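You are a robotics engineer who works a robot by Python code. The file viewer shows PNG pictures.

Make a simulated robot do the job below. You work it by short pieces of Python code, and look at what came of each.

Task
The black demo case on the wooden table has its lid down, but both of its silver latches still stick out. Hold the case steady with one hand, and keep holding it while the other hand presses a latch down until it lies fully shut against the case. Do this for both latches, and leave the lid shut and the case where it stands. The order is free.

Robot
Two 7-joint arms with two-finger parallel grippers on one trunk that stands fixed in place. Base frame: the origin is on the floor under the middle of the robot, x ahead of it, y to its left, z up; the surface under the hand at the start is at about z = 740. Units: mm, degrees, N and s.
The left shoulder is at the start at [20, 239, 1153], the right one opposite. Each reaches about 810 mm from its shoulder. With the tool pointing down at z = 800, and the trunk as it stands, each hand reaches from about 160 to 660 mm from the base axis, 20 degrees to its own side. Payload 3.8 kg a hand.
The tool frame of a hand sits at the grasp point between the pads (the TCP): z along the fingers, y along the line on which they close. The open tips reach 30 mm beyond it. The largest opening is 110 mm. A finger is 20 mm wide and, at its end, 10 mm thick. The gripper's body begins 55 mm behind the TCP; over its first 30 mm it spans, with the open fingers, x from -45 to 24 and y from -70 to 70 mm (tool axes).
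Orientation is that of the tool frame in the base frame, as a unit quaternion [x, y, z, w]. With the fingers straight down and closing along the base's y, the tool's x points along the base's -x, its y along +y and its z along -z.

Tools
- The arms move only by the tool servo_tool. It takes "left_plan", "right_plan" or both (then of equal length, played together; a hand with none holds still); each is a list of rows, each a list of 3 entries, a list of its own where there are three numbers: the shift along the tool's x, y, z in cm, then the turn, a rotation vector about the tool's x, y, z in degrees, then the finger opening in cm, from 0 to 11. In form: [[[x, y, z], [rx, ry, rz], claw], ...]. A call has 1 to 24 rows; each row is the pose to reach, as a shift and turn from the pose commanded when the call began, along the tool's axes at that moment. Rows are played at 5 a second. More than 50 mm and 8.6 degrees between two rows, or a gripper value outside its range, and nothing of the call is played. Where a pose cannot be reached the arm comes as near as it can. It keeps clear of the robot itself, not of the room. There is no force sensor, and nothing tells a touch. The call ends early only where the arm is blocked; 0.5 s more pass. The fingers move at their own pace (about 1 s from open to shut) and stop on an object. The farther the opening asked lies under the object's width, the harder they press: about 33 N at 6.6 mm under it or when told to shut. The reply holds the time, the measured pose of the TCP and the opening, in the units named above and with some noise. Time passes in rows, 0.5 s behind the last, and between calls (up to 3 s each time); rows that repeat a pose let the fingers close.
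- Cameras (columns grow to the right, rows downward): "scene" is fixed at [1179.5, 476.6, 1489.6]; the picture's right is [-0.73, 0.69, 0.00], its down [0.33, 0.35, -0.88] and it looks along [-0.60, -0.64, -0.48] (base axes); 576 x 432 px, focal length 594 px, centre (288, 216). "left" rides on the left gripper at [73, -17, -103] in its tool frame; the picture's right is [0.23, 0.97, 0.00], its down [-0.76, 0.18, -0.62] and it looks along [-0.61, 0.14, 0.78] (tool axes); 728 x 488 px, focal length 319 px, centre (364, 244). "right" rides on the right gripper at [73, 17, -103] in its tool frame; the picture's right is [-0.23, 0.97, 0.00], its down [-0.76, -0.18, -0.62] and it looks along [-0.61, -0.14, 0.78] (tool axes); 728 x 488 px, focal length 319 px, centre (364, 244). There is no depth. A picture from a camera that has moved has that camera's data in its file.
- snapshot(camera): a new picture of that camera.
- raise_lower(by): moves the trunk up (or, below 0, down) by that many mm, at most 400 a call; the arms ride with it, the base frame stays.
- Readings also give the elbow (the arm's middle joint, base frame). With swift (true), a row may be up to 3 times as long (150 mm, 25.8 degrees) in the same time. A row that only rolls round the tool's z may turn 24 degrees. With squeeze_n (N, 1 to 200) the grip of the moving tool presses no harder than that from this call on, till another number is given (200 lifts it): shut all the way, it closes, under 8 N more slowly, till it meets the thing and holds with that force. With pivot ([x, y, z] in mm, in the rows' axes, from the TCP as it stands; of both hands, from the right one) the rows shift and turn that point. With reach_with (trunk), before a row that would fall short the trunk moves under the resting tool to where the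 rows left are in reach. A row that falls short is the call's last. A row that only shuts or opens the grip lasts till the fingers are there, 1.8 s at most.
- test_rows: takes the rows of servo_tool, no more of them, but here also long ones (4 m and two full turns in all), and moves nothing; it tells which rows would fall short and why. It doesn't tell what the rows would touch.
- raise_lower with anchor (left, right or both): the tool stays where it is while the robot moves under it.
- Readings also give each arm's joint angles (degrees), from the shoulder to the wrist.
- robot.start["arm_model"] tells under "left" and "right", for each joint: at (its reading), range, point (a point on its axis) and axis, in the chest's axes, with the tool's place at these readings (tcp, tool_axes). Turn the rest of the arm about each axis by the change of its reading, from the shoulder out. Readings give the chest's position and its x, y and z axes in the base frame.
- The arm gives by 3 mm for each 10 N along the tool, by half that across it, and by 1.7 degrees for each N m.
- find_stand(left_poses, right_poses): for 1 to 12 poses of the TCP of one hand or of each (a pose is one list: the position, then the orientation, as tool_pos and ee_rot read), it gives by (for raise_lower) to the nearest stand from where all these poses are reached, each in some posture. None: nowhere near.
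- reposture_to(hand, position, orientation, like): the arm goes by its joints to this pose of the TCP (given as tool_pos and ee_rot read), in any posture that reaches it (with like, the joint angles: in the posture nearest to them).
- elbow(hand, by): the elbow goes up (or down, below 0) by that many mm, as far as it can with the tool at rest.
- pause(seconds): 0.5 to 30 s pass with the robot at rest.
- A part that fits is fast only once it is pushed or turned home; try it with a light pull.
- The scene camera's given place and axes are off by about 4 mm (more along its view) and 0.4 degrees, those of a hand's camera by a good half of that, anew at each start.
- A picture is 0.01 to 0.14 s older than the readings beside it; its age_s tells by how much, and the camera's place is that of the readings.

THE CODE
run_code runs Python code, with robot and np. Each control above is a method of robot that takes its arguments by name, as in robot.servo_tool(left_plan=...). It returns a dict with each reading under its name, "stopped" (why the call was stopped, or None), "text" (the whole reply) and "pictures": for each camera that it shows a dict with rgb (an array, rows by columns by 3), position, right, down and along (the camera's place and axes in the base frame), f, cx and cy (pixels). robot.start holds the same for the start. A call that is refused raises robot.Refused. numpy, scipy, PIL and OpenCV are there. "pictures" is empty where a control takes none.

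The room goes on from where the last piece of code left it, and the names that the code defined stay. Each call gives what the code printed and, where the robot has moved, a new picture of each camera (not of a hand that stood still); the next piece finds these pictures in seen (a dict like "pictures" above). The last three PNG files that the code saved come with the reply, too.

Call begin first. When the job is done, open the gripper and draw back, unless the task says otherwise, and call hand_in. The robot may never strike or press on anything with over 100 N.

Request:
begin()

```text
The code runs in /workdir/runs/start0.
time_s: 0.0
left_tool_pos: [485.9, 21.8, 1048.8]
left_ee_rot: [0.0, 1.0, 0.0, 0.0]
left_finger_gap: 110.1
left_joint angles: [81.3, 7.4, -60.6, 77.4, 74.1, -115.2, 64.2]
left_elbow: [343.7, 255.7, 1118.1]
right_tool_pos: [418.8, -422.3, 1119.9]
right_ee_rot: [0.0, 1.0, 0.0, -0.001]
right_finger_gap: 110.0
right_joint angles: [-24.8, 126.1, 25.8, 93.9, 122.1, -84.5, 18.2]
right_elbow: [128.0, -490.8, 1324.7]
trunk travel left (down, up): [-250.0, 320.0]
chest position: [0.5, -0.3, 1154.2]
chest axes: [[1.0, 0.0, 0.0], [0.0, 1.0, 0.0], [0.0, 0.0, 1.0]]
at 0 s; pictures: scene, right, left
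```

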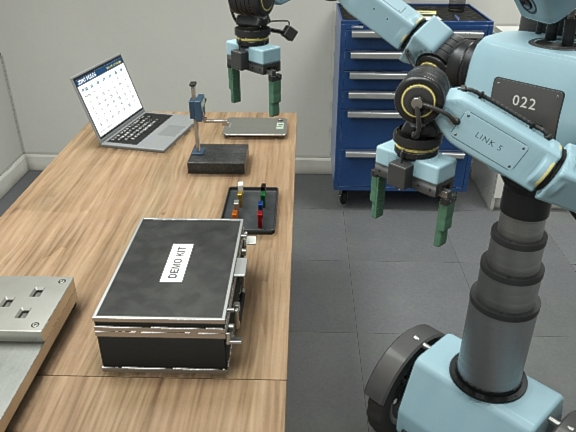

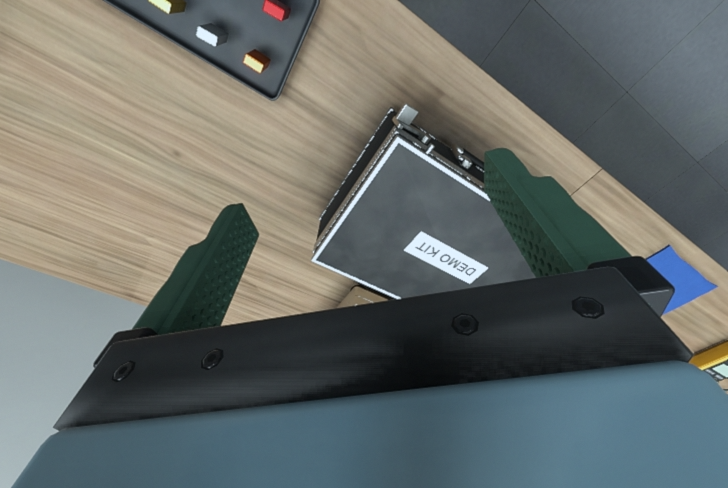

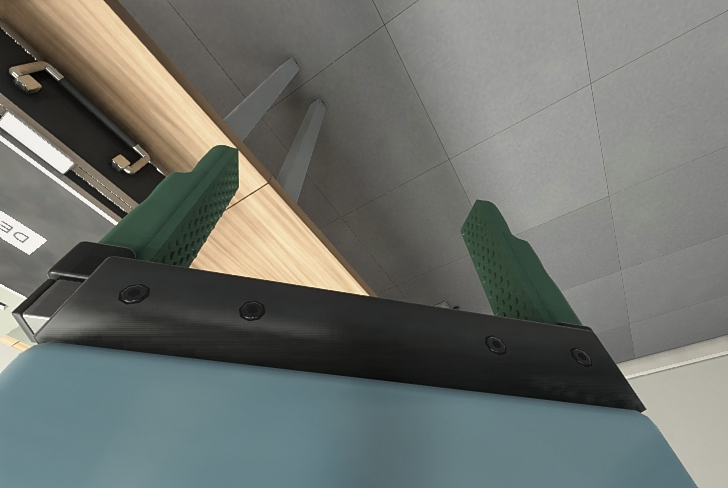

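```python
from PIL import Image
import numpy as np, cv2
print(robot.start.keys())
for k,v in robot.start['pictures'].items():
    print(k,{a:b for a,b in v.items() if a!='rgb'})
print(robot.start['arm_model'])
print(robot.start['text'])
P=robot.start['pictures']
def crop(p,box,s,name):
    im=Image.fromarray(p['rgb']).crop(box)
    im=im.resize((im.width*s,im.height*s),Image.BICUBIC); im.save(name)
crop(P['scene'],(80,190,300,390),5,'a.png')
crop(P['right'],(300,80,560,310),4,'b.png')
crop(P['left'],(0,0,260,280),4,'c.png')
```

```text
dict_keys(['stopped', 'text', 'time_s', 'left_tool_pos', 'left_ee_rot', 'left_finger_gap', 'left_joint angles', 'left_elbow', 'right_tool_pos', 'right_ee_rot', 'right_finger_gap', 'right_joint angles', 'right_elbow', 'trunk travel left (down, up)', 'chest position', 'chest axes', 'pictures', 'arm_model'])
scene {'position': array([1179.5,  476.6, 1489.6]), 'right': array([-0.7259,  0.6878,  0.    ]), 'down': array([ 0.3323,  0.3507, -0.8756]), 'along': array([-0.6022, -0.6356, -0.4831]), 'f': 593.5, 'cx': 288.0, 'cy': 216.0, 'age_s': 0.035}
right {'position': array([ 346.2, -405.5, 1224.9]), 'right': array([2.264e-01, 9.740e-01, 5.000e-04]), 'down': array([ 0.7624, -0.1774,  0.6223]), 'along': array([ 0.6062, -0.1405, -0.7828]), 'f': 318.6, 'cx': 364.0, 'cy': 244.0, 'age_s': 0.04}
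left {'position': array([ 413.3,    5.5, 1150. ]), 'right': array([-0.227 ,  0.9739, -0.0016]), 'down': array([0.7617, 0.1785, 0.6228]), 'along': array([ 0.6069,  0.1402, -0.7824]), 'f': 318.6, 'cx': 364.0, 'cy': 244.0, 'age_s': 0.029}
{'left': {'at': [81.32, 7.42, -60.55, 77.39, 74.09, -115.17, 64.17], 'range': [[-66.0, 170.0], [-23.0, 147.0], [-147.0, 147.0], [2.0, 144.0], [-164.0, 164.0], [-115.0, 115.0], [-172.0, 172.0]], 'point': [[20.0, 169.8, 0.0], [20.0, 238.8, 0.0], [114.8, 251.3, -14.5], [341.5, 254.9, -34.4], [406.2, 186.6, -1.3], [486.2, 21.8, 84.7], [486.1, 21.8, 29.7]], 'axis': [[0.0, -1.0, 0.0], [0.1509, 0.0, 0.9885], [-0.9803, -0.1291, 0.1497], [-0.0687, -0.4875, -0.8704], [-0.3949, 0.8145, -0.425], [-0.8999, -0.4362, 0.0004], [0.0004, -0.0001, 1.0]], 'slides': [False, False, False, False, False, False, False], 'tcp': [486.1, 21.8, -105.3], 'tool_axes': [[-1.0, -0.0005, 0.0004], [-0.0005, 1.0, 0.0001], [-0.0004, 0.0001, -1.0]]}, 'right': {'at': [-24.84, 126.06, 25.79, 93.93, 122.11, -84.51, 18.18], 'range': [[-66.0, 170.0], [-23.0, 147.0], [-147.0, 147.0], [2.0, 144.0], [-164.0, 164.0], [-115.0, 115.0], [-172.0, 172.0]], 'point': [[20.0, -169.8, 0.0], [20.0, -238.8, 0.0], [43.9, -317.0, 51.7], [128.3, -491.9, 170.5], [227.6, -485.6, 177.0], [418.9, -422.7, 157.7], [418.9, -422.7, 102.7]], 'axis': [[0.0, -1.0, 0.0], [-0.9075, 0.0, 0.4201], [0.2473, -0.8084, 0.5342], [-0.0891, 0.5301, 0.8433], [0.9456, 0.3109, -0.0955], [0.3123, -0.95, -0.0002], [0.0, 0.0002, -1.0]], 'slides': [False, False, False, False, False, False, False], 'tcp': [418.9, -422.6, -32.3], 'tool_axes': [[-1.0, -0.0003, 0.0], [-0.0003, 1.0, 0.0002], [0.0, 0.0002, -1.0]]}}
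time_s: 0.0
left_tool_pos: [485.9, 21.8, 1048.8]
left_ee_rot: [0.0, 1.0, 0.0, 0.0]
left_finger_gap: 110.1
left_joint angles: [81.3, 7.4, -60.6, 77.4, 74.1, -115.2, 64.2]
left_elbow: [343.7, 255.7, 1118.1]
right_tool_pos: [418.8, -422.3, 1119.9]
right_ee_rot: [0.0, 1.0, 0.0, -0.001]
right_finger_gap: 110.0
right_joint angles: [-24.8, 126.1, 25.8, 93.9, 122.1, -84.5, 18.2]
right_elbow: [128.0, -490.8, 1324.7]
trunk travel left (down, up): [-250.0, 320.0]
chest position: [0.5, -0.3, 1154.2]
chest axes: [[1.0, 0.0, 0.0], [0.0, 1.0, 0.0], [0.0, 0.0, 1.0]]
at 0 s; pictures: a.png, b.png, c.png
```

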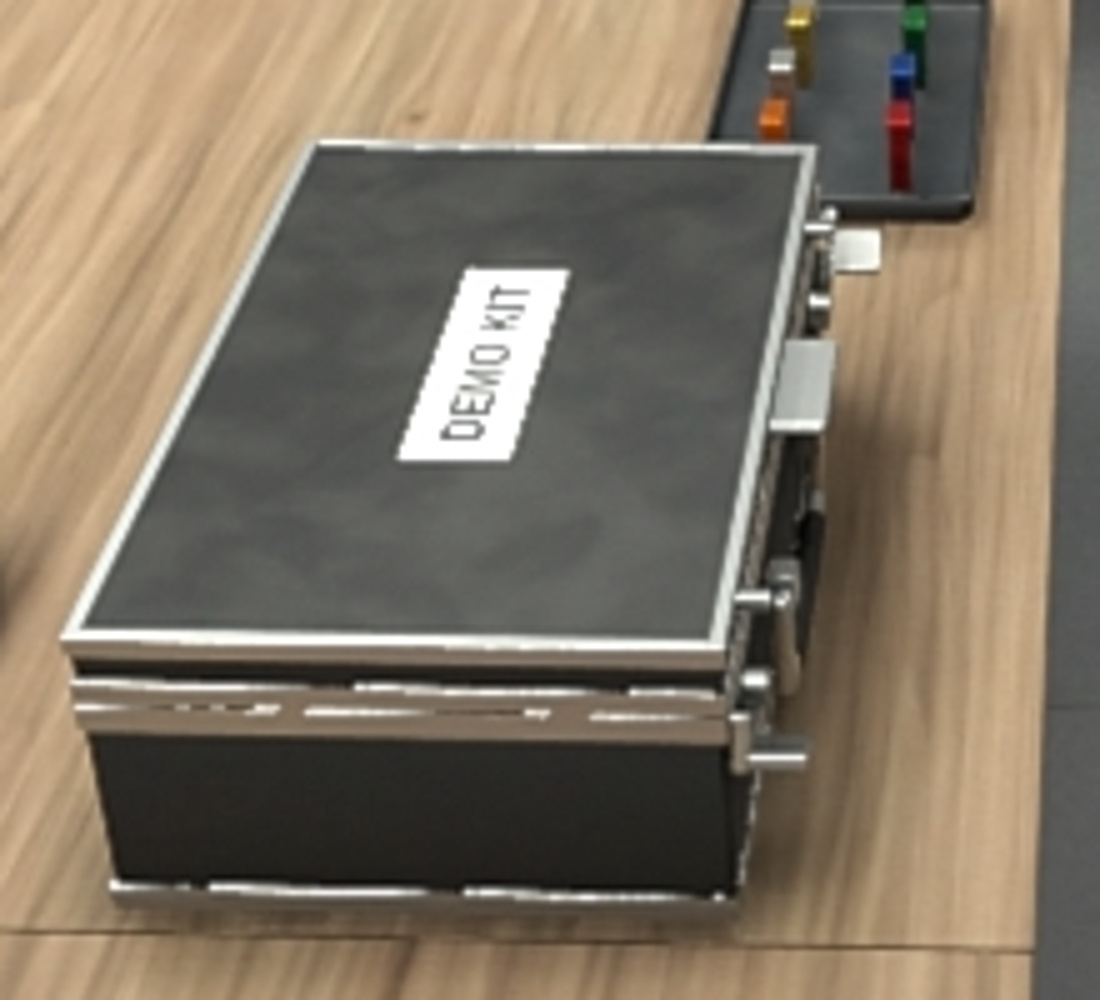

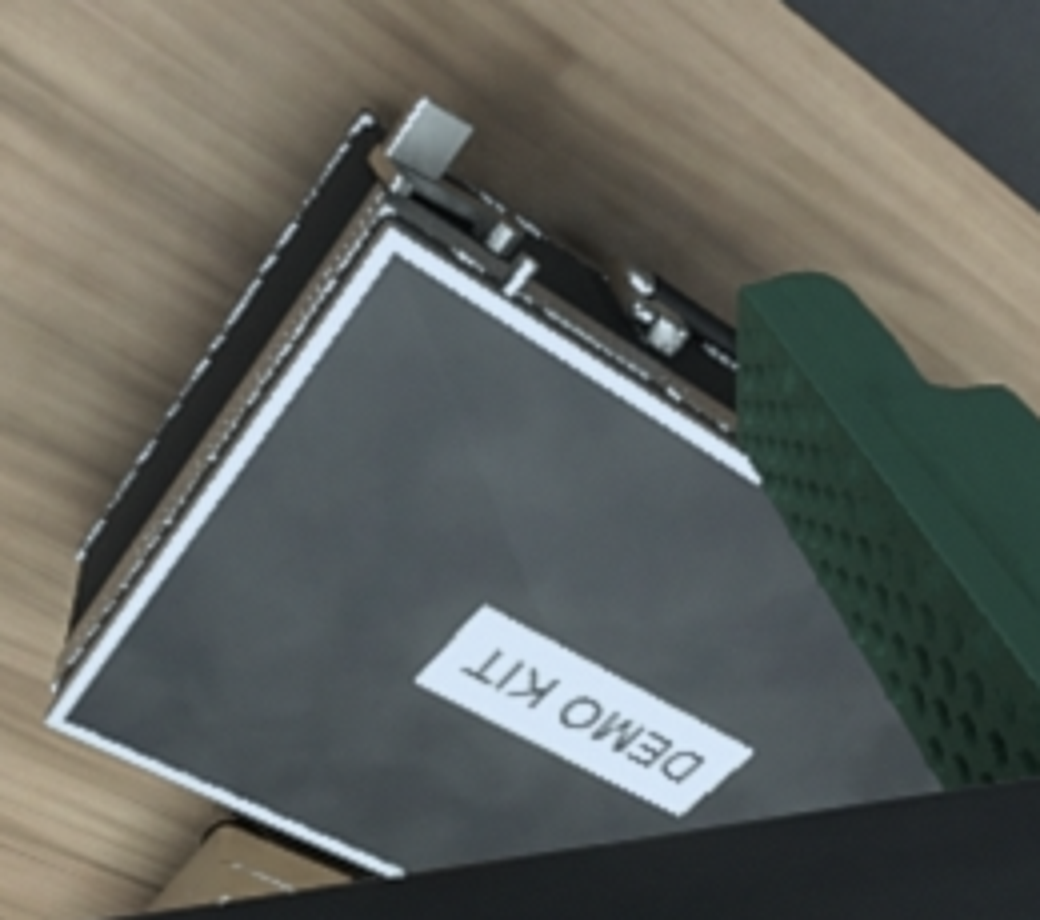

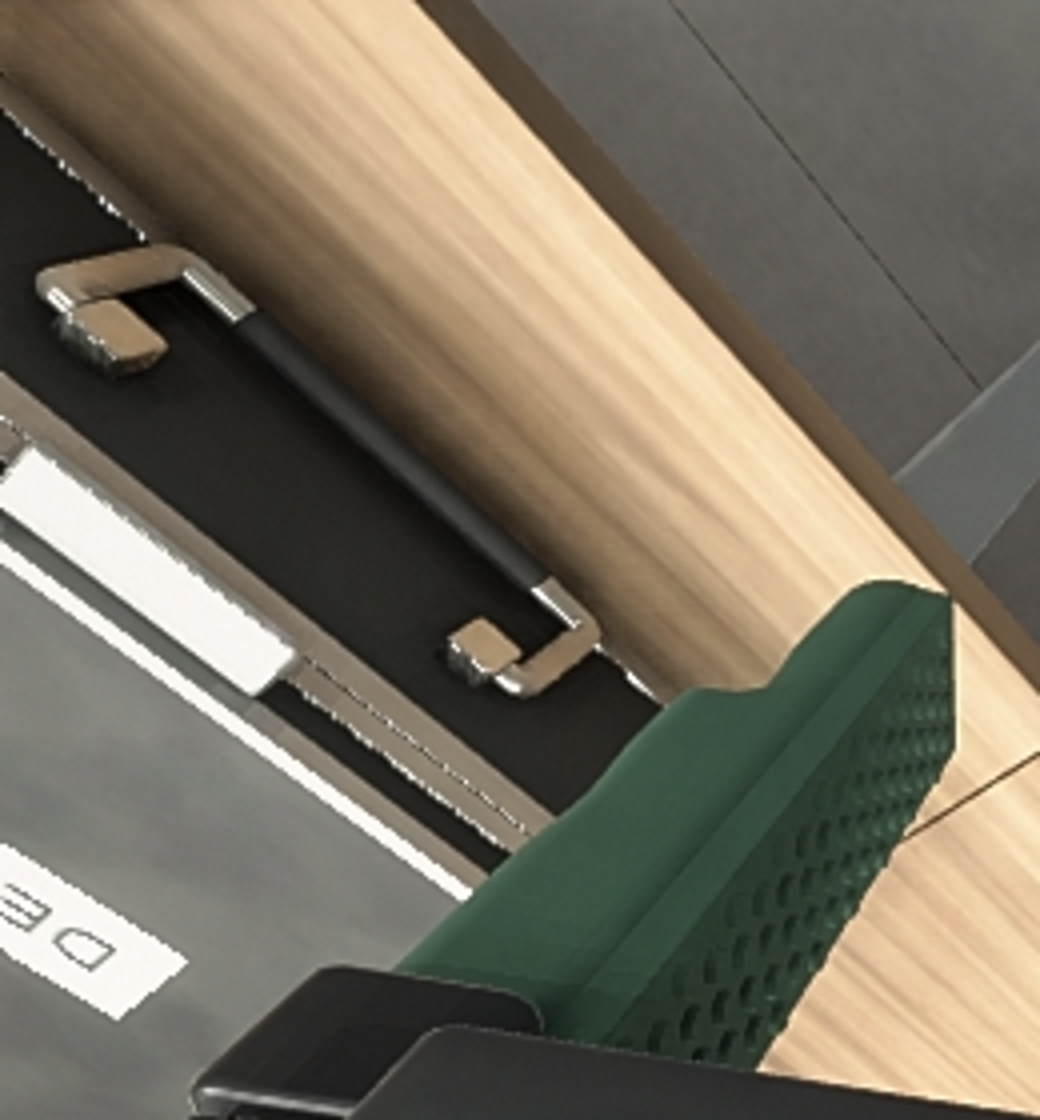

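```python
from scipy.spatial.transform import Rotation as R
def ray(p,u,v):
    d=p['along']+p['right']*(u-p['cx'])/p['f']+p['down']*(v-p['cy'])/p['f']
    return np.array(p['position'],float), d/np.linalg.norm(d)
def tri(obs):
    A=np.zeros((3,3));b=np.zeros(3);rs=[]
    for p,u,v in obs:
        o,d=ray(p,u,v);M=np.eye(3)-np.outer(d,d);A+=M;b+=M@o;rs.append((o,M))
    x=np.linalg.solve(A,b)
    return x,[round(float(np.linalg.norm(M@(x-o))),1) for o,M in rs]
def onz(p,u,v,z):
    o,d=ray(p,u,v);return o+d*(z-o[2])/d[2]
def proj(p,X):
    r=np.array(X)-p['position'];z=r@p['along']
    return np.array([p['cx']+p['f']*(r@p['right'])/z,p['cy']+p['f']*(r@p['down'])/z])
np.set_printoptions(precision=1,suppress=True)
S=P['scene'];Rr=P['right'];L=P['left']
s=lambda x,y:(S,80+x/5,190+y/5)
r=lambda x,y:(Rr,300+x/4,80+y/4)
l=lambda x,y:(L,x/4,y/4)
print('front right top',tri([s(815,147),r(392,225)]))
print('back right top',tri([s(315,143),r(45,720)]))
print('tab out1',tri([s(880,230),r(425,97)]))
print('tab out2',tri([s(880,268),r(472,128)]))
print('label',tri([s(570,269),r(485,604)]),tri([s(467,267),r(415,682)]),tri([s(512,460),r(752,750),l(187,962)]),tri([s(397,460),r(682,816),l(120,1019)]))
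print('handle tab',tri([s(825,428),l(297,652)]))
```

```text
front right top (array([ 482.1, -398.1,  865.8]), [1.6, 1.6])
back right top (array([ 636.2, -553.7,  864.9]), [0.7, 0.7])
tab out1 (array([ 461.8, -381. ,  823.5]), [1.2, 1.2])
tab out2 (array([ 475.4, -367.1,  816.2]), [0.2, 0.2])
label (array([ 619.3, -387.4,  867.2]), [0.5, 0.5]) (array([ 648.6, -416.4,  867.4]), [0.7, 0.7]) (array([ 711.4, -295.4,  865.9]), [0.4, 0.5, 0.7]) (array([ 741.2, -323.2,  865.9]), [0.9, 1.0, 1.5])
handle tab (array([ 607.6, -242.9,  856.4]), [1.0, 1.0])
at 0 s; pictures: none, as the robot has not moved
```

```python
zt=866
c=[onz(*s(815,147),zt),onz(*s(315,143),zt),onz(*s(62,637),zt),onz(*s(726,648),zt)]
for k in c: print(k)
for i in range(4): d=c[(i+1)%4]-c[i];print(np.linalg.norm(d),np.degrees(np.arctan2(d[1],d[0])))
for z in (740,750,760):
    print(z,onz(*s(112,905),z),onz(*s(738,912),z), onz(*s(1033,950),z),onz(*s(1070,0),z))
print(tri([s(1033,950),(L,269,183),(Rr,601,170)]))
```

```text
[ 482.9 -399.5  866. ]
[ 637.3 -550.6  866. ]
[ 877.7 -314.2  866. ]
[ 721.2 -158.   866. ]
216.04500961901647 -44.39421784146036
337.1867818613955 44.514252989915605
221.14716116195336 135.05507792893374
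339.2537538563595 -134.61906625765172
740 [ 875.8 -322.8  740. ] [ 716.7 -167.3  740. ] [653.6 -82.  740. ] [ 127.6 -608.9  740. ]
750 [ 879.8 -312.2  750. ] [ 722.8 -158.7  750. ] [660.6 -74.6 750. ] [ 141.6 -594.4  750. ]
760 [ 883.9 -301.5  760. ] [ 729.  -150.1  760. ] [667.6 -67.1 760. ] [ 155.7 -579.9  760. ]
(array([655.3, -79.6, 741.8]), [0.9, 2.5, 2.0])
at 0 s; pictures: none, as the robot has not moved
```

```python
O=np.array([482.5,-399.0,0]); ang=np.radians(45.2)
U=np.array([np.cos(ang),np.sin(ang),0]); N=np.array([-np.sin(ang),np.cos(ang),0]); Z=np.array([0,0,1.])
def W(u,n,z): return O+u*U+n*N+z*Z
def C(X): d=np.array(X)-O; return np.array([d@U,d@N,d[2]])
def Wd(u,n,z): v=u*U+n*N+z*Z; return v/np.linalg.norm(v)
def ori(zd,xh):
    zd=np.array(zd,float);zd/=np.linalg.norm(zd);x=np.array(xh,float);x=x-zd*(x@zd);x/=np.linalg.norm(x)
    return R.from_matrix(np.c_[x,np.cross(zd,x),zd])
st=dict(robot.start)
cmd={h:[np.array(st[h+'_tool_pos'],float),R.from_quat(st[h+'_ee_rot']),11.0] for h in('left','right')}
def upd(r):
    global st
    st=dict(st);st.update(r);return r
def show(r=None):
    r=r or st
    for h in('left','right'):
        Rm=R.from_quat(r[h+'_ee_rot'])
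        print(h,'pos',np.array(r[h+'_tool_pos']),'case',C(r[h+'_tool_pos']),'err',np.array(r[h+'_tool_pos'])-cmd[h][0],'rot err %.1f'%np.degrees((cmd[h][1].inv()*Rm).magnitude()),'gap',r[h+'_finger_gap'],'q',r[h+'_joint angles'],'elb',r[h+'_elbow'])
    print('chest',r['chest position'],'stopped',r['stopped'],'t',r['time_s'])
def mkrows(h,pos,rot,claw=None,step=30,dstep=6,nmin=1):
    p0,R0,c0=cmd[h];claw=c0 if claw is None else claw
    d=R0.inv().apply(np.array(pos)-p0);rv=(R0.inv()*rot).as_rotvec(degrees=True)
    n=max(nmin,int(np.ceil(max(np.linalg.norm(d)/step,np.linalg.norm(rv)/dstep))))
    return [[list(d*k/n/10),list(rv*k/n),claw] for k in range(1,n+1)]
AM=robot.start['arm_model']
def fk(h,q,chest):
    m=AM[h];T=np.eye(4);pts=[]
    for i in range(7):
        a=np.array(m['axis'][i]);p=np.array(m['point'][i])
        pts.append((T@np.r_[p,1])[:3]+chest)
        Rm=R.from_rotvec(a/np.linalg.norm(a)*np.radians(q[i]-m['at'][i])).as_matrix()
        Ti=np.eye(4);Ti[:3,:3]=Rm;Ti[:3,3]=p-Rm@p;T=T@Ti
    return (T@np.r_[m['tcp'],1])[:3]+chest,R.from_matrix(T[:3,:3]@np.array(m['tool_axes']).T),pts
from scipy.optimize import least_squares
def ik(h,pos,rot,cz,q0=None,tries=12,seed=0):
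    m=AM[h];lo,hi=np.array(m['range']).T;rng=np.random.default_rng(seed);out=[]
    chest=np.array([0.5,-0.3,cz])
    for t in range(tries):
        qi=np.clip(q0,lo+1,hi-1) if (q0 is not None and t==0) else rng.uniform(lo+10,hi-10)
        def f(q):
            p,Rr_,_=fk(h,q,chest)
            return np.r_[p-pos,(rot.inv()*Rr_).as_rotvec()*300,0.02*(q-(qi if q0 is not None and t==0 else (lo+hi)/2))]
        s_=least_squares(f,qi,bounds=(lo,hi),max_nfev=60)
        out.append((np.linalg.norm(s_.fun[:6]),s_.x,fk(h,s_.x,chest)[2][3]))
    out.sort(key=lambda a:a[0]);return out
print('shoulders in case frame',C([20,239,1153]),C([20,-239,1153]))
print('hands',C(st['left_tool_pos']),C(st['right_tool_pos']))
print('tabs',C([461.8,-381,823.5]),C([475.4,-367.1,816.2]))
for h,pos,rot in [('left',W(260,130,900),ori(Wd(0.15,-1,-0.15),Z)),('left',W(60,130,900),ori(Wd(-0.1,-1,-0.15),Z))]:
  for cz in (1154,1000,920):
    o=ik(h,pos,rot,cz,tries=6)
    print(cz)
    for e in o[:3]:print('  ',round(e[0],1),e[1],e[2])
```

```text
shoulders in case frame [ 126.8  777.7 1153. ] [-212.4  440.9 1153. ]
hands [ 301.   294.1 1048.8] [ -61.4   28.8 1119.9]
tabs [ -1.8  27.4 823.5] [ 17.6  27.5 816.2]
1154
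   0.0 [ 58.3   7.9 -86.6  76.3 -27.6 -33.1 -87.8] [296.6 253.6 985.6]
   0.0 [ 58.3   7.9 -86.6  76.3 -27.6 -33.1 -87.8] [296.6 253.6 985.6]
   0.0 [  21.2  -20.9  -20.    76.3 -161.5   25.1  -29.1] [153.7 114.  886.5]
1000
   0.0 [ 81.2  11.6 -91.8  90.6   0.1 -43.1 -94. ] [338.3 274.6 950.1]
   0.0 [ 81.3  11.6 -91.8  90.6   0.1 -43.1 -94. ] [338.3 274.6 950.1]
   0.2 [  70.8   10.8  -78.7   90.6    1.7  -43.3 -110.3] [326.5 270.3 899.3]
920
   0.0 [ 92.6  11.9 -91.8  92.1  13.2 -44.2 -96.8] [341.7 276.3 933.5]
   0.1 [  82.6   11.2  -79.5   92.1   13.9  -46.7 -111.3] [340.4 272.6 883.8]
   5.1 [  80.8   10.8  -76.5   91.8 -164.    47.1   64.2] [339.5 270.8 875.4]
1154
   0.0 [ 56.5  -6.3 -94.9  79.5 -27.  -38.3 -90.5] [283.6 173.8 976.8]
   0.0 [ 56.5  -6.3 -94.9  79.5 -27.  -38.3 -90.5] [283.7 173.8 976.9]
   0.1 [ 13.7 -23.  -43.2  79.5   4.8 -24.2 168.6] [109.7  93.9 878.4]
1000
   0.0 [ 83.4  -5.8 -96.6  93.5  -0.4 -49.2 -90.1] [335.8 176.7 960. ]
   0.0 [ 83.4  -5.8 -96.6  93.5  -0.4 -49.2 -90.1] [335.8 176.7 960. ]
   0.1 [  76.4   -5.4  -90.2   93.5   -0.5  -49.2 -100. ] [329.8 178.8 925.2]
920
   0.0 [ 97.   -5.7 -94.8  95.1  12.5 -49.3 -89.3] [336.3 177.  956.1]
   0.1 [ 92.6  -5.5 -90.9  95.1  12.4 -50.3 -95.3] [338.3 178.2 934.2]
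   8.9 [  99.5   -6.   -95.5   94.6 -164.    48.5   90.7] [334.2 175.6 969.4]
at 0 s; pictures: none, as the robot has not moved
```

```python
def repos(h,pos,rot,like=None):
    kw=dict(hand=h,position=[float(x) for x in pos],orientation=[float(x) for x in rot.as_quat()])
    if like is not None: kw['like']=[float(x) for x in like]
    r=upd(robot.reposture_to(**kw));cmd[h][0]=np.array(pos,float);cmd[h][1]=rot;return r
def fl(rows): return [[[float(x) for x in a],[float(x) for x in b],float(c)] for a,b,c in rows]
def go(h,pos,rot=None,claw=None,step=30,dstep=6,nmin=1,**kw):
    rot=cmd[h][1] if rot is None else rot
    rows=fl(mkrows(h,pos,rot,claw,step,dstep,nmin))
    assert len(rows)<=24,len(rows)
    r=upd(robot.servo_tool(**{h+'_plan':rows},**kw))
    cmd[h]=[np.array(pos,float),rot,rows[-1][2]]
    if r['stopped']: print('STOPPED',r['text'])
    return r
pos=W(280,220,1010);rot=ori(Wd(0.1,-1,-0.1),Z)
o=ik('left',pos,rot,1154,q0=np.array([58,8,-87,76,-28,-33,-88.]),tries=1);print(o)
q0=np.array(st['left_joint angles'])
for t in np.linspace(0,1,6): print(C(fk('left',q0+(o[0][1]-q0)*t,np.array([0,0,1154]))[0]))
r=repos('left',pos,rot,o[0][1]);print(r['text']);show()
```

```text
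[(np.float64(0.006524948235418886), array([ 69. ,  27.7, -88. , 108.2, -13.4, -41.4, -94. ]), array([ 300.1,  362.3, 1047.6]))]
[ 300.9  294.1 1048.3]
[ 342.1  257.9 1020. ]
[ 370.5  228.7 1012. ]
[ 371.4  209.4 1015.7]
[ 339.5  204.5 1018.6]
[ 279.9  220.6 1010. ]
time_s: 3.7
left_tool_pos: [523.9, -45.1, 1009.7]
left_ee_rot: [0.697, -0.249, 0.633, 0.226]
left_finger_gap: 110.1
left_joint angles: [69.1, 27.8, -88.1, 108.1, -13.5, -41.2, -93.8]
left_elbow: [296.8, 361.9, 1047.7]
right_tool_pos: [418.8, -422.4, 1120.0]
right_ee_rot: [0.0, 1.0, 0.0, -0.001]
right_finger_gap: 110.0
right_joint angles: [-24.8, 126.1, 25.8, 93.9, 122.2, -84.6, 18.2]
right_elbow: [127.0, -490.4, 1323.2]
trunk travel left (down, up): [-250.0, 320.0]
chest position: [0.1, -1.0, 1152.7]
chest axes: [[1.0, 0.0, 0.0], [0.0, 1.0, 0.0], [0.0, 0.0, 1.0]]
left pos [ 523.9  -45.1 1009.7] case [ 280.3  220.  1009.7] err [ 0.2  0.2 -0.3] rot err 0.3 gap 110.1 q [69.1, 27.8, -88.1, 108.1, -13.5, -41.2, -93.8] elb [296.8, 361.9, 1047.7]
right pos [ 418.8 -422.4 1120. ] case [ -61.5   28.7 1120. ] err [ 0.  -0.1  0.1] rot err 0.0 gap 110.0 q [-24.8, 126.1, 25.8, 93.9, 122.2, -84.6, 18.2] elb [127.0, -490.4, 1323.2]
chest [0.1, -1.0, 1152.7] stopped None t 3.7
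at 4 s; pictures: scene, left
```

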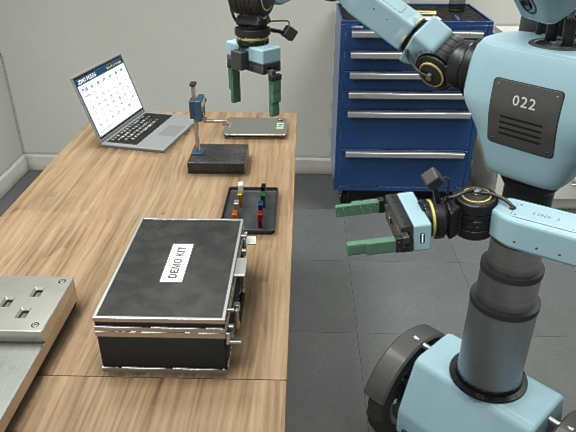

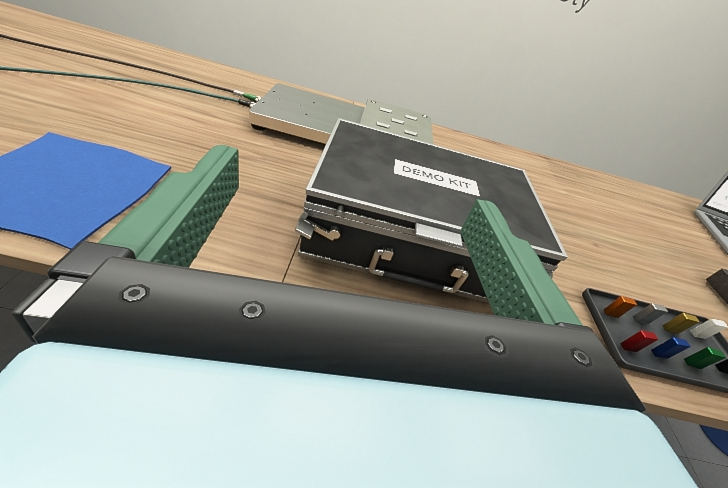

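```python
views={}
views['L0']=seen['left']
def test(h,pos,rot,claw=None):
    r=robot.test_rows(**{h+'_plan':fl(mkrows(h,pos,rot,claw))});print(r['text'])
pos=W(305,85,845);rot=ori(Wd(0.12,-1,-0.05),Z)
test('left',pos,rot)
r=go('left',W(305,120,880),rot);show()
views['L1']=r['pictures']['left']
crop(views['L1'],(220,60,520,300),4,'a.png')
```

```text
every row is in reach
left pos [614.7 -99.  877.6] case [306.  117.6 877.6] err [ 2.4 -1.  -2.4] rot err 0.2 gap 110.1 q [48.4, 4.7, -69.6, 61.8, -60.9, -14.7, -71.2] elb [269.7, 235.5, 945.4]
right pos [ 418.7 -422.2 1120.1] case [ -61.4   28.9 1120.1] err [-0.1  0.1  0.2] rot err 0.0 gap 110.0 q [-24.8, 126.1, 25.8, 93.9, 122.1, -84.6, 18.2] elb [127.0, -490.4, 1323.2]
chest [0.0, -0.9, 1152.7] stopped None t 5.5
Traceback (most recent call last):
  File "code6", line 9, in <module>
    views['L1']=r['pictures']['left']
                ~~~~~~~~~~~~~^^^^^^^^
KeyError: 'left'
at 5 s; pictures: scene, left
```

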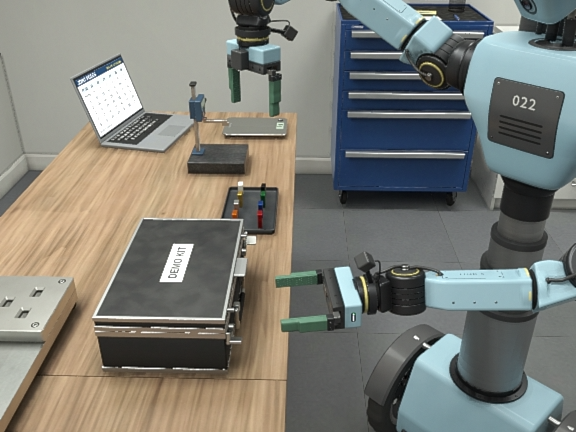

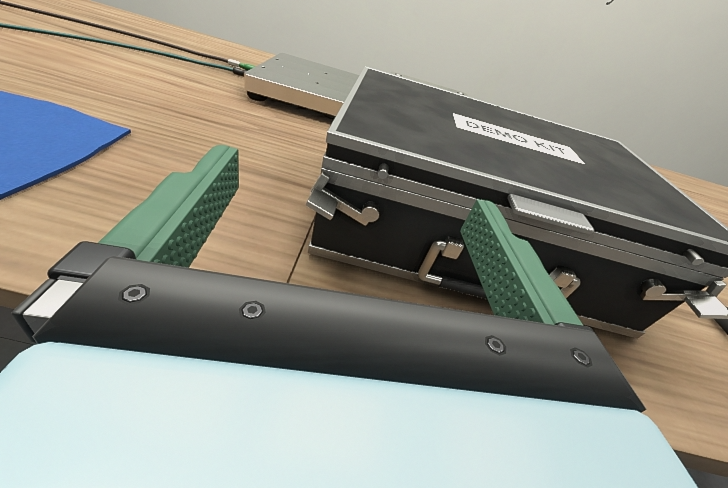

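```python
views['L1']=seen['left']
def snap(c):
    r=upd(robot.snapshot(camera=c));return r['pictures'][c]
r=go('left',W(305,75,820),rot,step=20);robot.pause(seconds=0.5)
views['L2']=snap('left');show()
crop(views['L1'],(280,130,430,270),7,'a.png')
crop(views['L1'],(608,220,728,350),7,'b.png')
crop(views['L2'],(260,40,460,220),5,'c.png')
```

```text
left pos [ 641.6 -128.1  823.1] case [304.3  78.  823.1] err [-2.6  1.6  3.1] rot err 0.2 gap 110.1 q [55.9, -17.8, -90.5, 12.3, -115.3, -26.5, 6.4] elb [266.3, 114.0, 988.4]
right pos [ 418.9 -422.2 1119.9] case [ -61.3   28.8 1119.9] err [0.1 0.1 0. ] rot err 0.0 gap 110.0 q [-24.8, 126.1, 25.8, 93.9, 122.1, -84.6, 18.2] elb [126.5, -492.0, 1323.1]
chest [0.1, -0.9, 1153.0] stopped None t 6.7
at 7 s; pictures: scene, left, a.png, b.png, c.png
```

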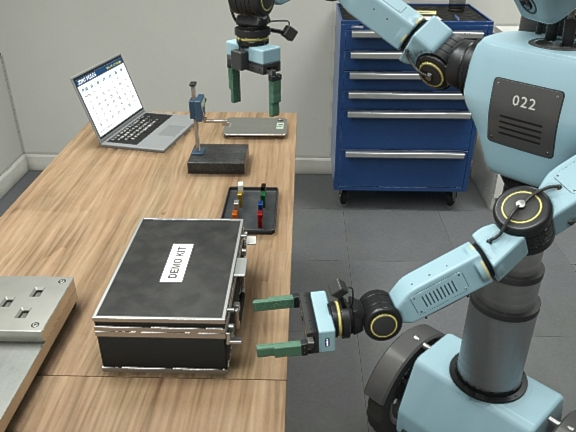

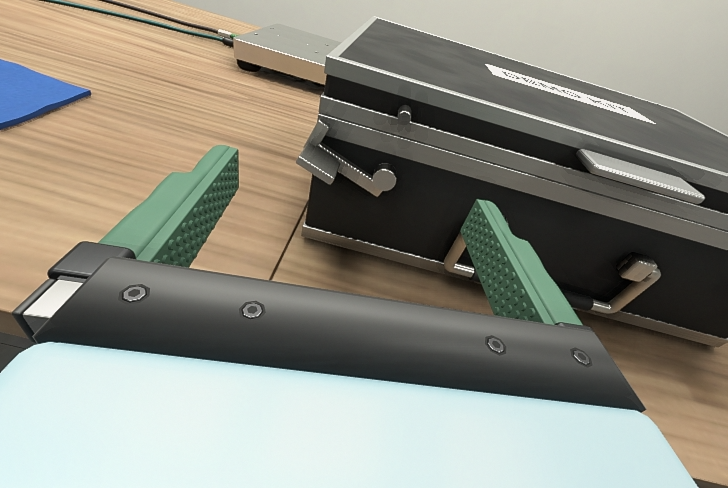

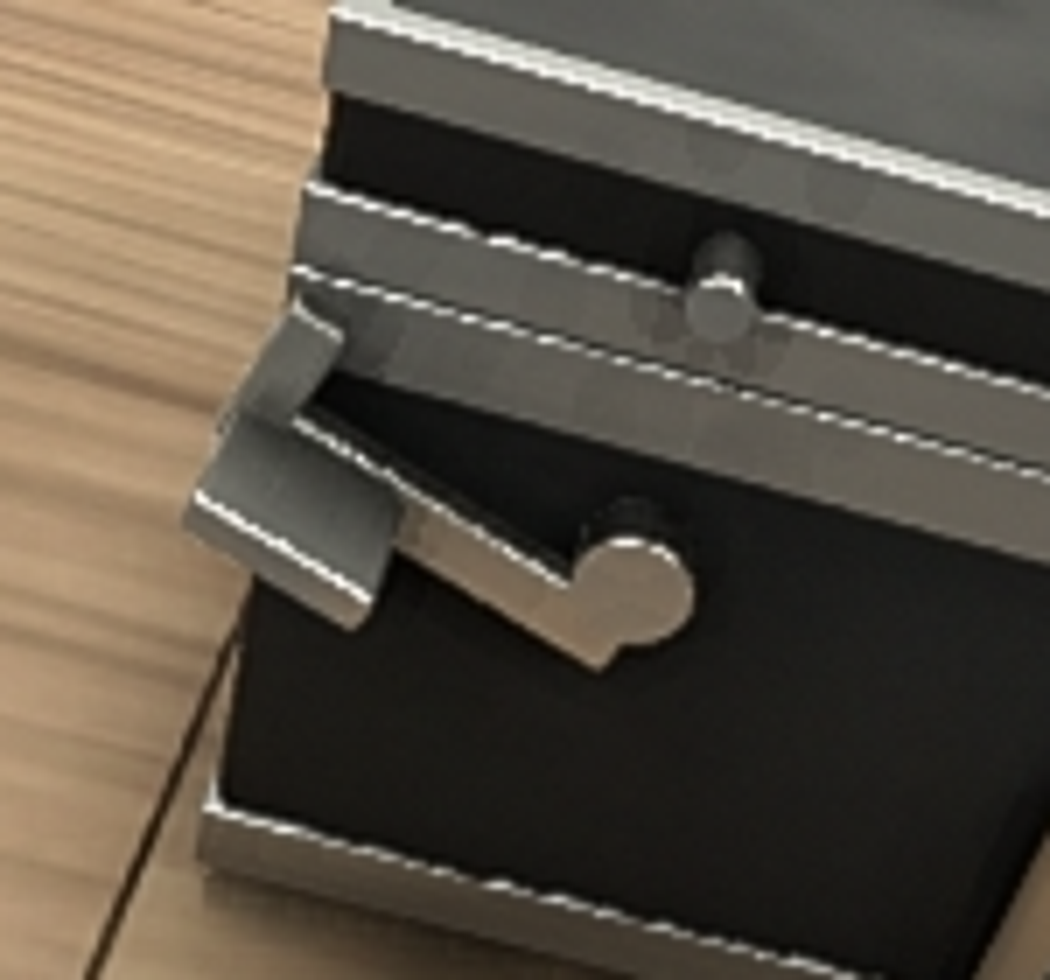

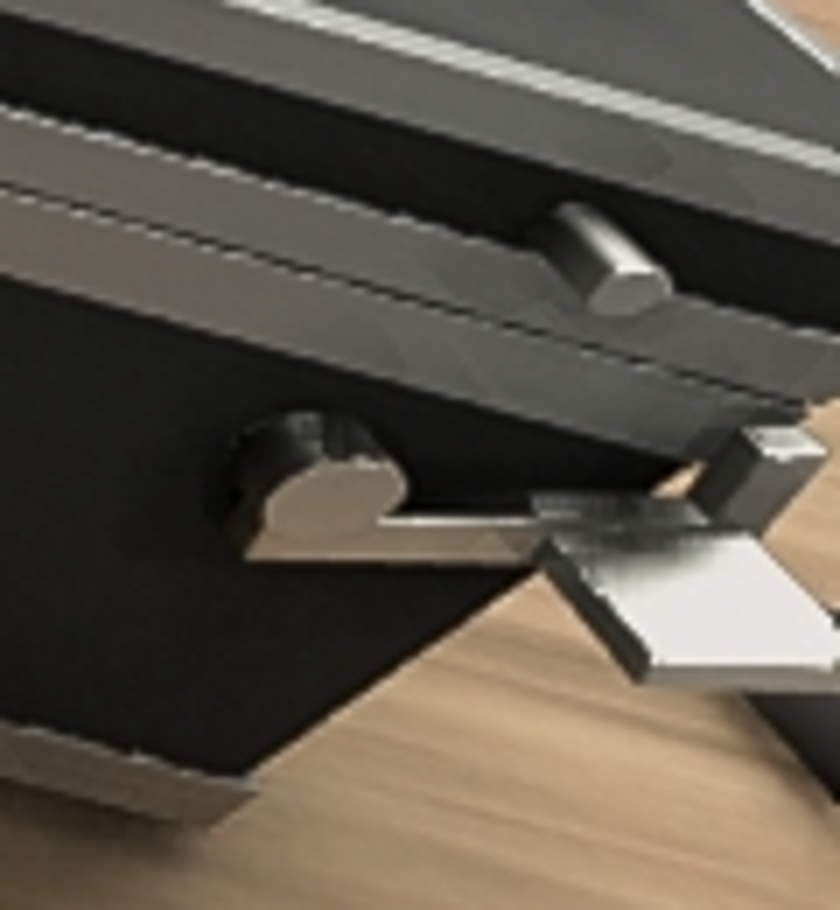

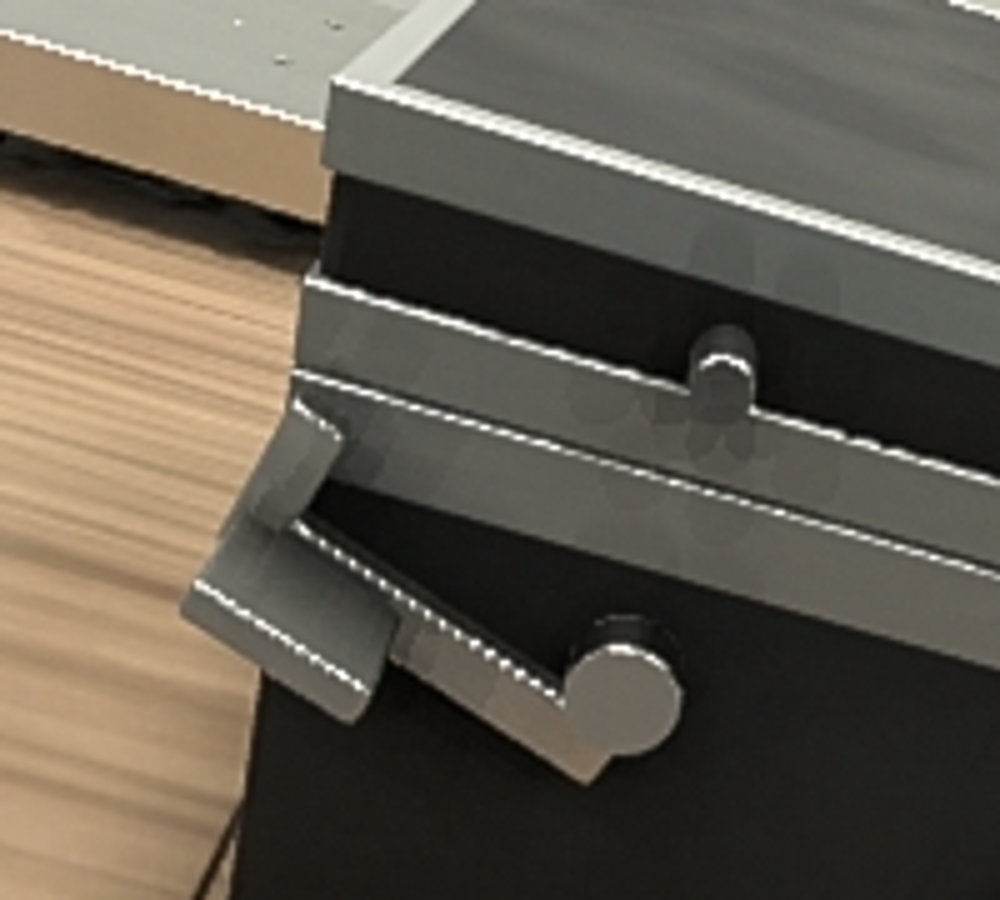

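```python
a=lambda x,y:(views['L1'],280+x/7-.5,130+y/7-.5)
b=lambda x,y:(views['L1'],608+x/7-.5,220+y/7-.5)
c_=lambda x,y:(views['L2'],260+x/5-.5,40+y/5-.5)
def T(name,obs):
    x,e=tri(obs);print(name,C(x),e);return C(x)
def onn(p,u,v,n):
    o,d=ray(p,u,v);t=(n-(o-O)@N)/(d@N);return C(o+t*d)
T('corner',[a(331,8),c_(332,80),s(726,648)])
T('pin end',[a(720,308),c_(722,385),s(770,598)])
T('pivot end',[a(634,591),c_(624,699),s(768,685)])
T('tab outer top',[a(195,492),c_(196,581),s(806,755)])
T('tab inner top',[a(368,600),c_(368,690)])
T('tab outer bot',[a(183,520),c_(181,610)])
T('tab inner bot',[a(352,632),c_(352,724)])
T('nose tip o',[a(297,301),c_(296,401)])
T('nose tip i',[a(342,336),c_(342,436)])
T('nose root',[a(293,421),c_(295,521)])
T('arm heel',[a(600,671),c_(590,786)])
T('R pin',[b(630,290),r(528,262),s(832,228)])
T('R pivot',[b(335,497),r(507,226),s(830,305)])
T('R tab in',[b(648,665),r(472,128),s(880,268)])
T('R nose',[b(745,428),r(405,178)])
for k in views: print(k,C(views[k]['position']))
```

```text
corner [342.8   1.6 864.4] [1.7, 2.9, 3.6]
pin end [297.3  10.8 849.5] [1.7, 2.5, 3.9]
pivot end [297.1   8.9 811.5] [1.7, 2.4, 3.7]
tab outer top [344.7  27.4 821.4] [1.8, 2.7, 3.6]
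tab inner top [327.3  13.7 803.3] [0.4, 0.4]
tab outer bot [350.3  11.2 805.5] [0.0, 0.0]
tab inner bot [328.4  13.5 798.1] [0.4, 0.4]
nose tip o [344.4  -9.  825.1] [0.1, 0.1]
nose tip i [338.3  -7.5 823.1] [0.3, 0.3]
nose root [341.5  -2.7 813.3] [0.3, 0.3]
arm heel [298.   -6.6 786.6] [0.7, 0.7]
Traceback (most recent call last):
  File "code8", line 20, in <module>
    T('R pin',[b(630,290),r(528,262),s(832,228)])
                          ~^^^^^^^^^
TypeError: 'dict' object is not callable
at 7 s; pictures: none, as the robot has not moved
```

```python
rr=lambda x,y:(Rr,300+x/4-.5,80+y/4-.5)
_=go('left',W(305,110,860),rot,step=20)
_=upd(robot.raise_lower(by=-190,anchor='both'));print(_['text']);show()
```

```text
time_s: 11.8
left_tool_pos: [615.2, -103.2, 866.4]
left_ee_rot: [0.686, -0.235, 0.651, 0.223]
left_finger_gap: 110.1
left_joint angles: [76.1, 12.7, -86.0, 81.9, -9.5, -31.1, -93.0]
left_elbow: [331.3, 281.6, 889.0]
right_tool_pos: [418.8, -422.3, 1120.4]
right_ee_rot: [0.0, 1.0, 0.0, -0.001]
right_finger_gap: 110.0
right_joint angles: [-22.6, 141.2, 33.2, 62.8, 132.8, -109.0, 5.6]
right_elbow: [145.2, -429.6, 1193.3]
trunk travel left (down, up): [-60.0, 510.0]
chest position: [-0.6, -0.4, 964.1]
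chest axes: [[1.0, 0.0, 0.0001], [0.0, 1.0, 0.0], [-0.0001, 0.0, 1.0]]
left pos [ 615.2 -103.2  866.4] case [303.4 114.3 866.4] err [-4.2  1.9  6.4] rot err 0.2 gap 110.1 q [76.1, 12.7, -86.0, 81.9, -9.5, -31.1, -93.0] elb [331.3, 281.6, 889.0]
right pos [ 418.8 -422.3 1120.4] case [ -61.4   28.8 1120.4] err [0.  0.  0.5] rot err 0.0 gap 110.0 q [-22.6, 141.2, 33.2, 62.8, 132.8, -109.0, 5.6] elb [145.2, -429.6, 1193.3]
chest [-0.6, -0.4, 964.1] stopped None t 11.8
at 12 s; pictures: scene, left
```

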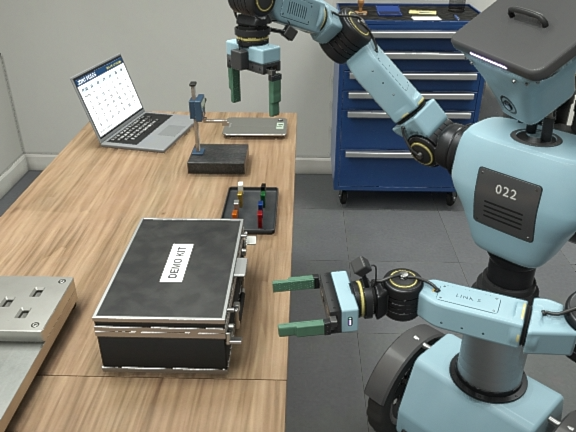

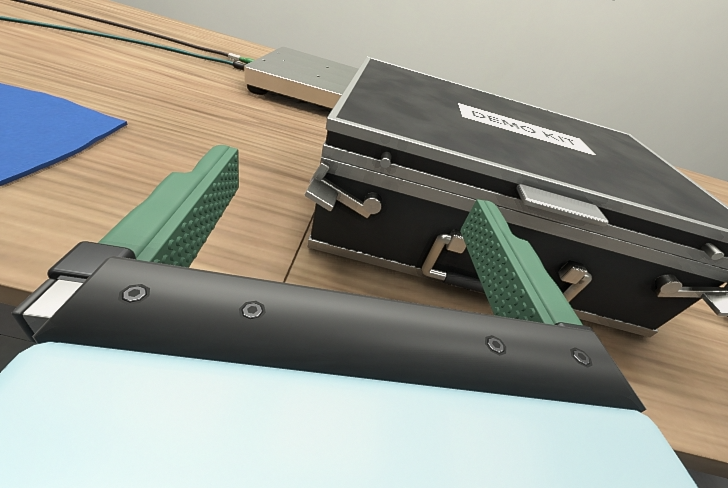

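```python
def sync(h):
    cmd[h][0]=np.array(st[h+'_tool_pos'],float);cmd[h][1]=R.from_quat(st[h+'_ee_rot'])
def settle(t=0.6): upd(robot.pause(seconds=t))
settle();sync('left');sync('right')
rotL=ori(Wd(0.15,-1,0.0),Z);rotR=ori(Wd(0.0,-1,0),Z)
for name,pos,ro in [('A',W(375,85,815),ori(Wd(0.15,-1,0.0),Z)),('B',W(255,80,815),ori(Wd(0.3,-1,0.0),Z)),('C',W(90,80,815),rotR),('D',W(-15,85,830),rotR)]:
    go('left',pos,ro,step=25);settle(0.8);views[name]=snap('left');views[name]['tcp']=(np.array(st['left_tool_pos']),R.from_quat(st['left_ee_rot']))
    print(name,np.array(st['left_tool_pos'])-pos,st['left_joint angles'])
im=np.vstack([np.hstack([views['A']['rgb'][:330],views['B']['rgb'][:330]]),np.hstack([views['C']['rgb'][:330],views['D']['rgb'][:330]])])
Image.fromarray(im).save('a.png');show()
```

```text
A [-0.3 -1.9 -3.3] [63.5, 5.2, -69.7, 57.3, -35.5, -11.0, -86.1]
B [-1.5  1.6 -1.9] [61.5, -2.1, -77.3, 70.4, -29.1, -40.3, -93.3]
C [-0.4 -2.8 -2.2] [59.6, -11.5, -82.9, 73.7, -28.4, -37.4, -95.5]
D [20.1 21.6 -6.6] [58.1, -19.4, -84.8, 73.0, -28.4, -44.6, -97.8]
left pos [ 431.7 -328.1  823.4] case [ 14.5  86.  823.4] err [20.1 21.6 -6.6] rot err 0.4 gap 110.1 q [58.1, -19.4, -84.8, 73.0, -28.4, -44.6, -97.8] elb [270.7, 104.6, 811.4]
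right pos [ 418.8 -422.4 1119.9] case [ -61.5   28.7 1119.9] err [ 0.   0.  -0.2] rot err 0.0 gap 110.0 q [-22.6, 141.1, 33.2, 62.9, 132.7, -108.9, 5.7] elb [144.2, -425.4, 1196.2]
chest [-0.5, -0.4, 964.1] stopped None t 21.2
at 21 s; pictures: scene, left, a.png
```

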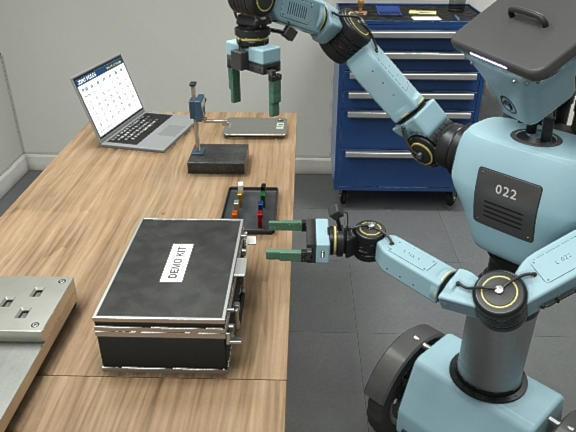

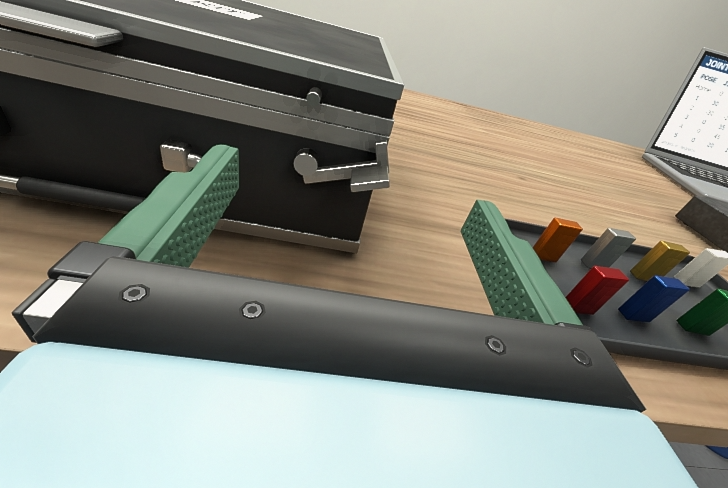

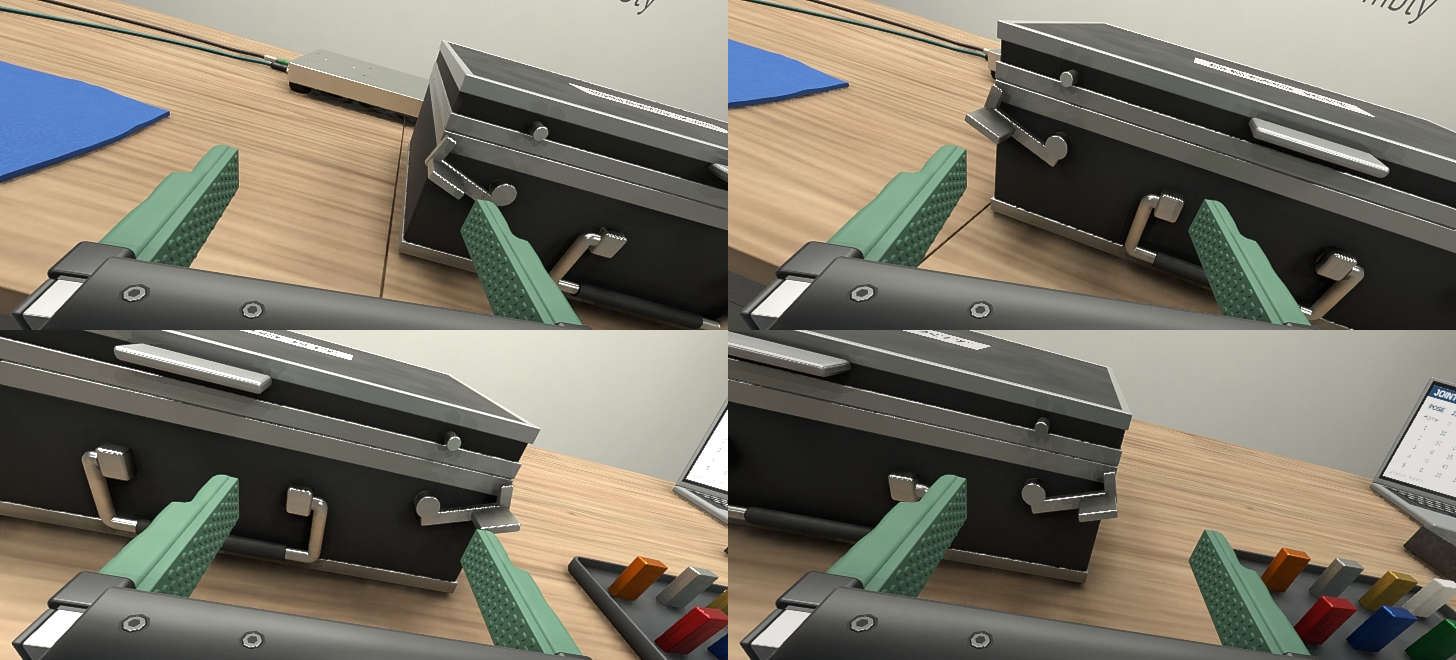

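```python
sync('left')
def cr(p,x0,y0,w=130,h=150,s=6):
    return np.array(Image.fromarray(p['rgb']).crop((x0,y0,x0+w,y0+h)).resize((w*s,h*s),Image.BICUBIC))
Image.fromarray(np.hstack([cr(views['A'],420,65,140),cr(views['B'],225,20,140)])).save('a.png')
Image.fromarray(np.hstack([cr(views['C'],405,70,140),cr(views['D'],280,60,140)])).save('b.png')
```

```text
at 21 s; pictures: a.png, b.png
```

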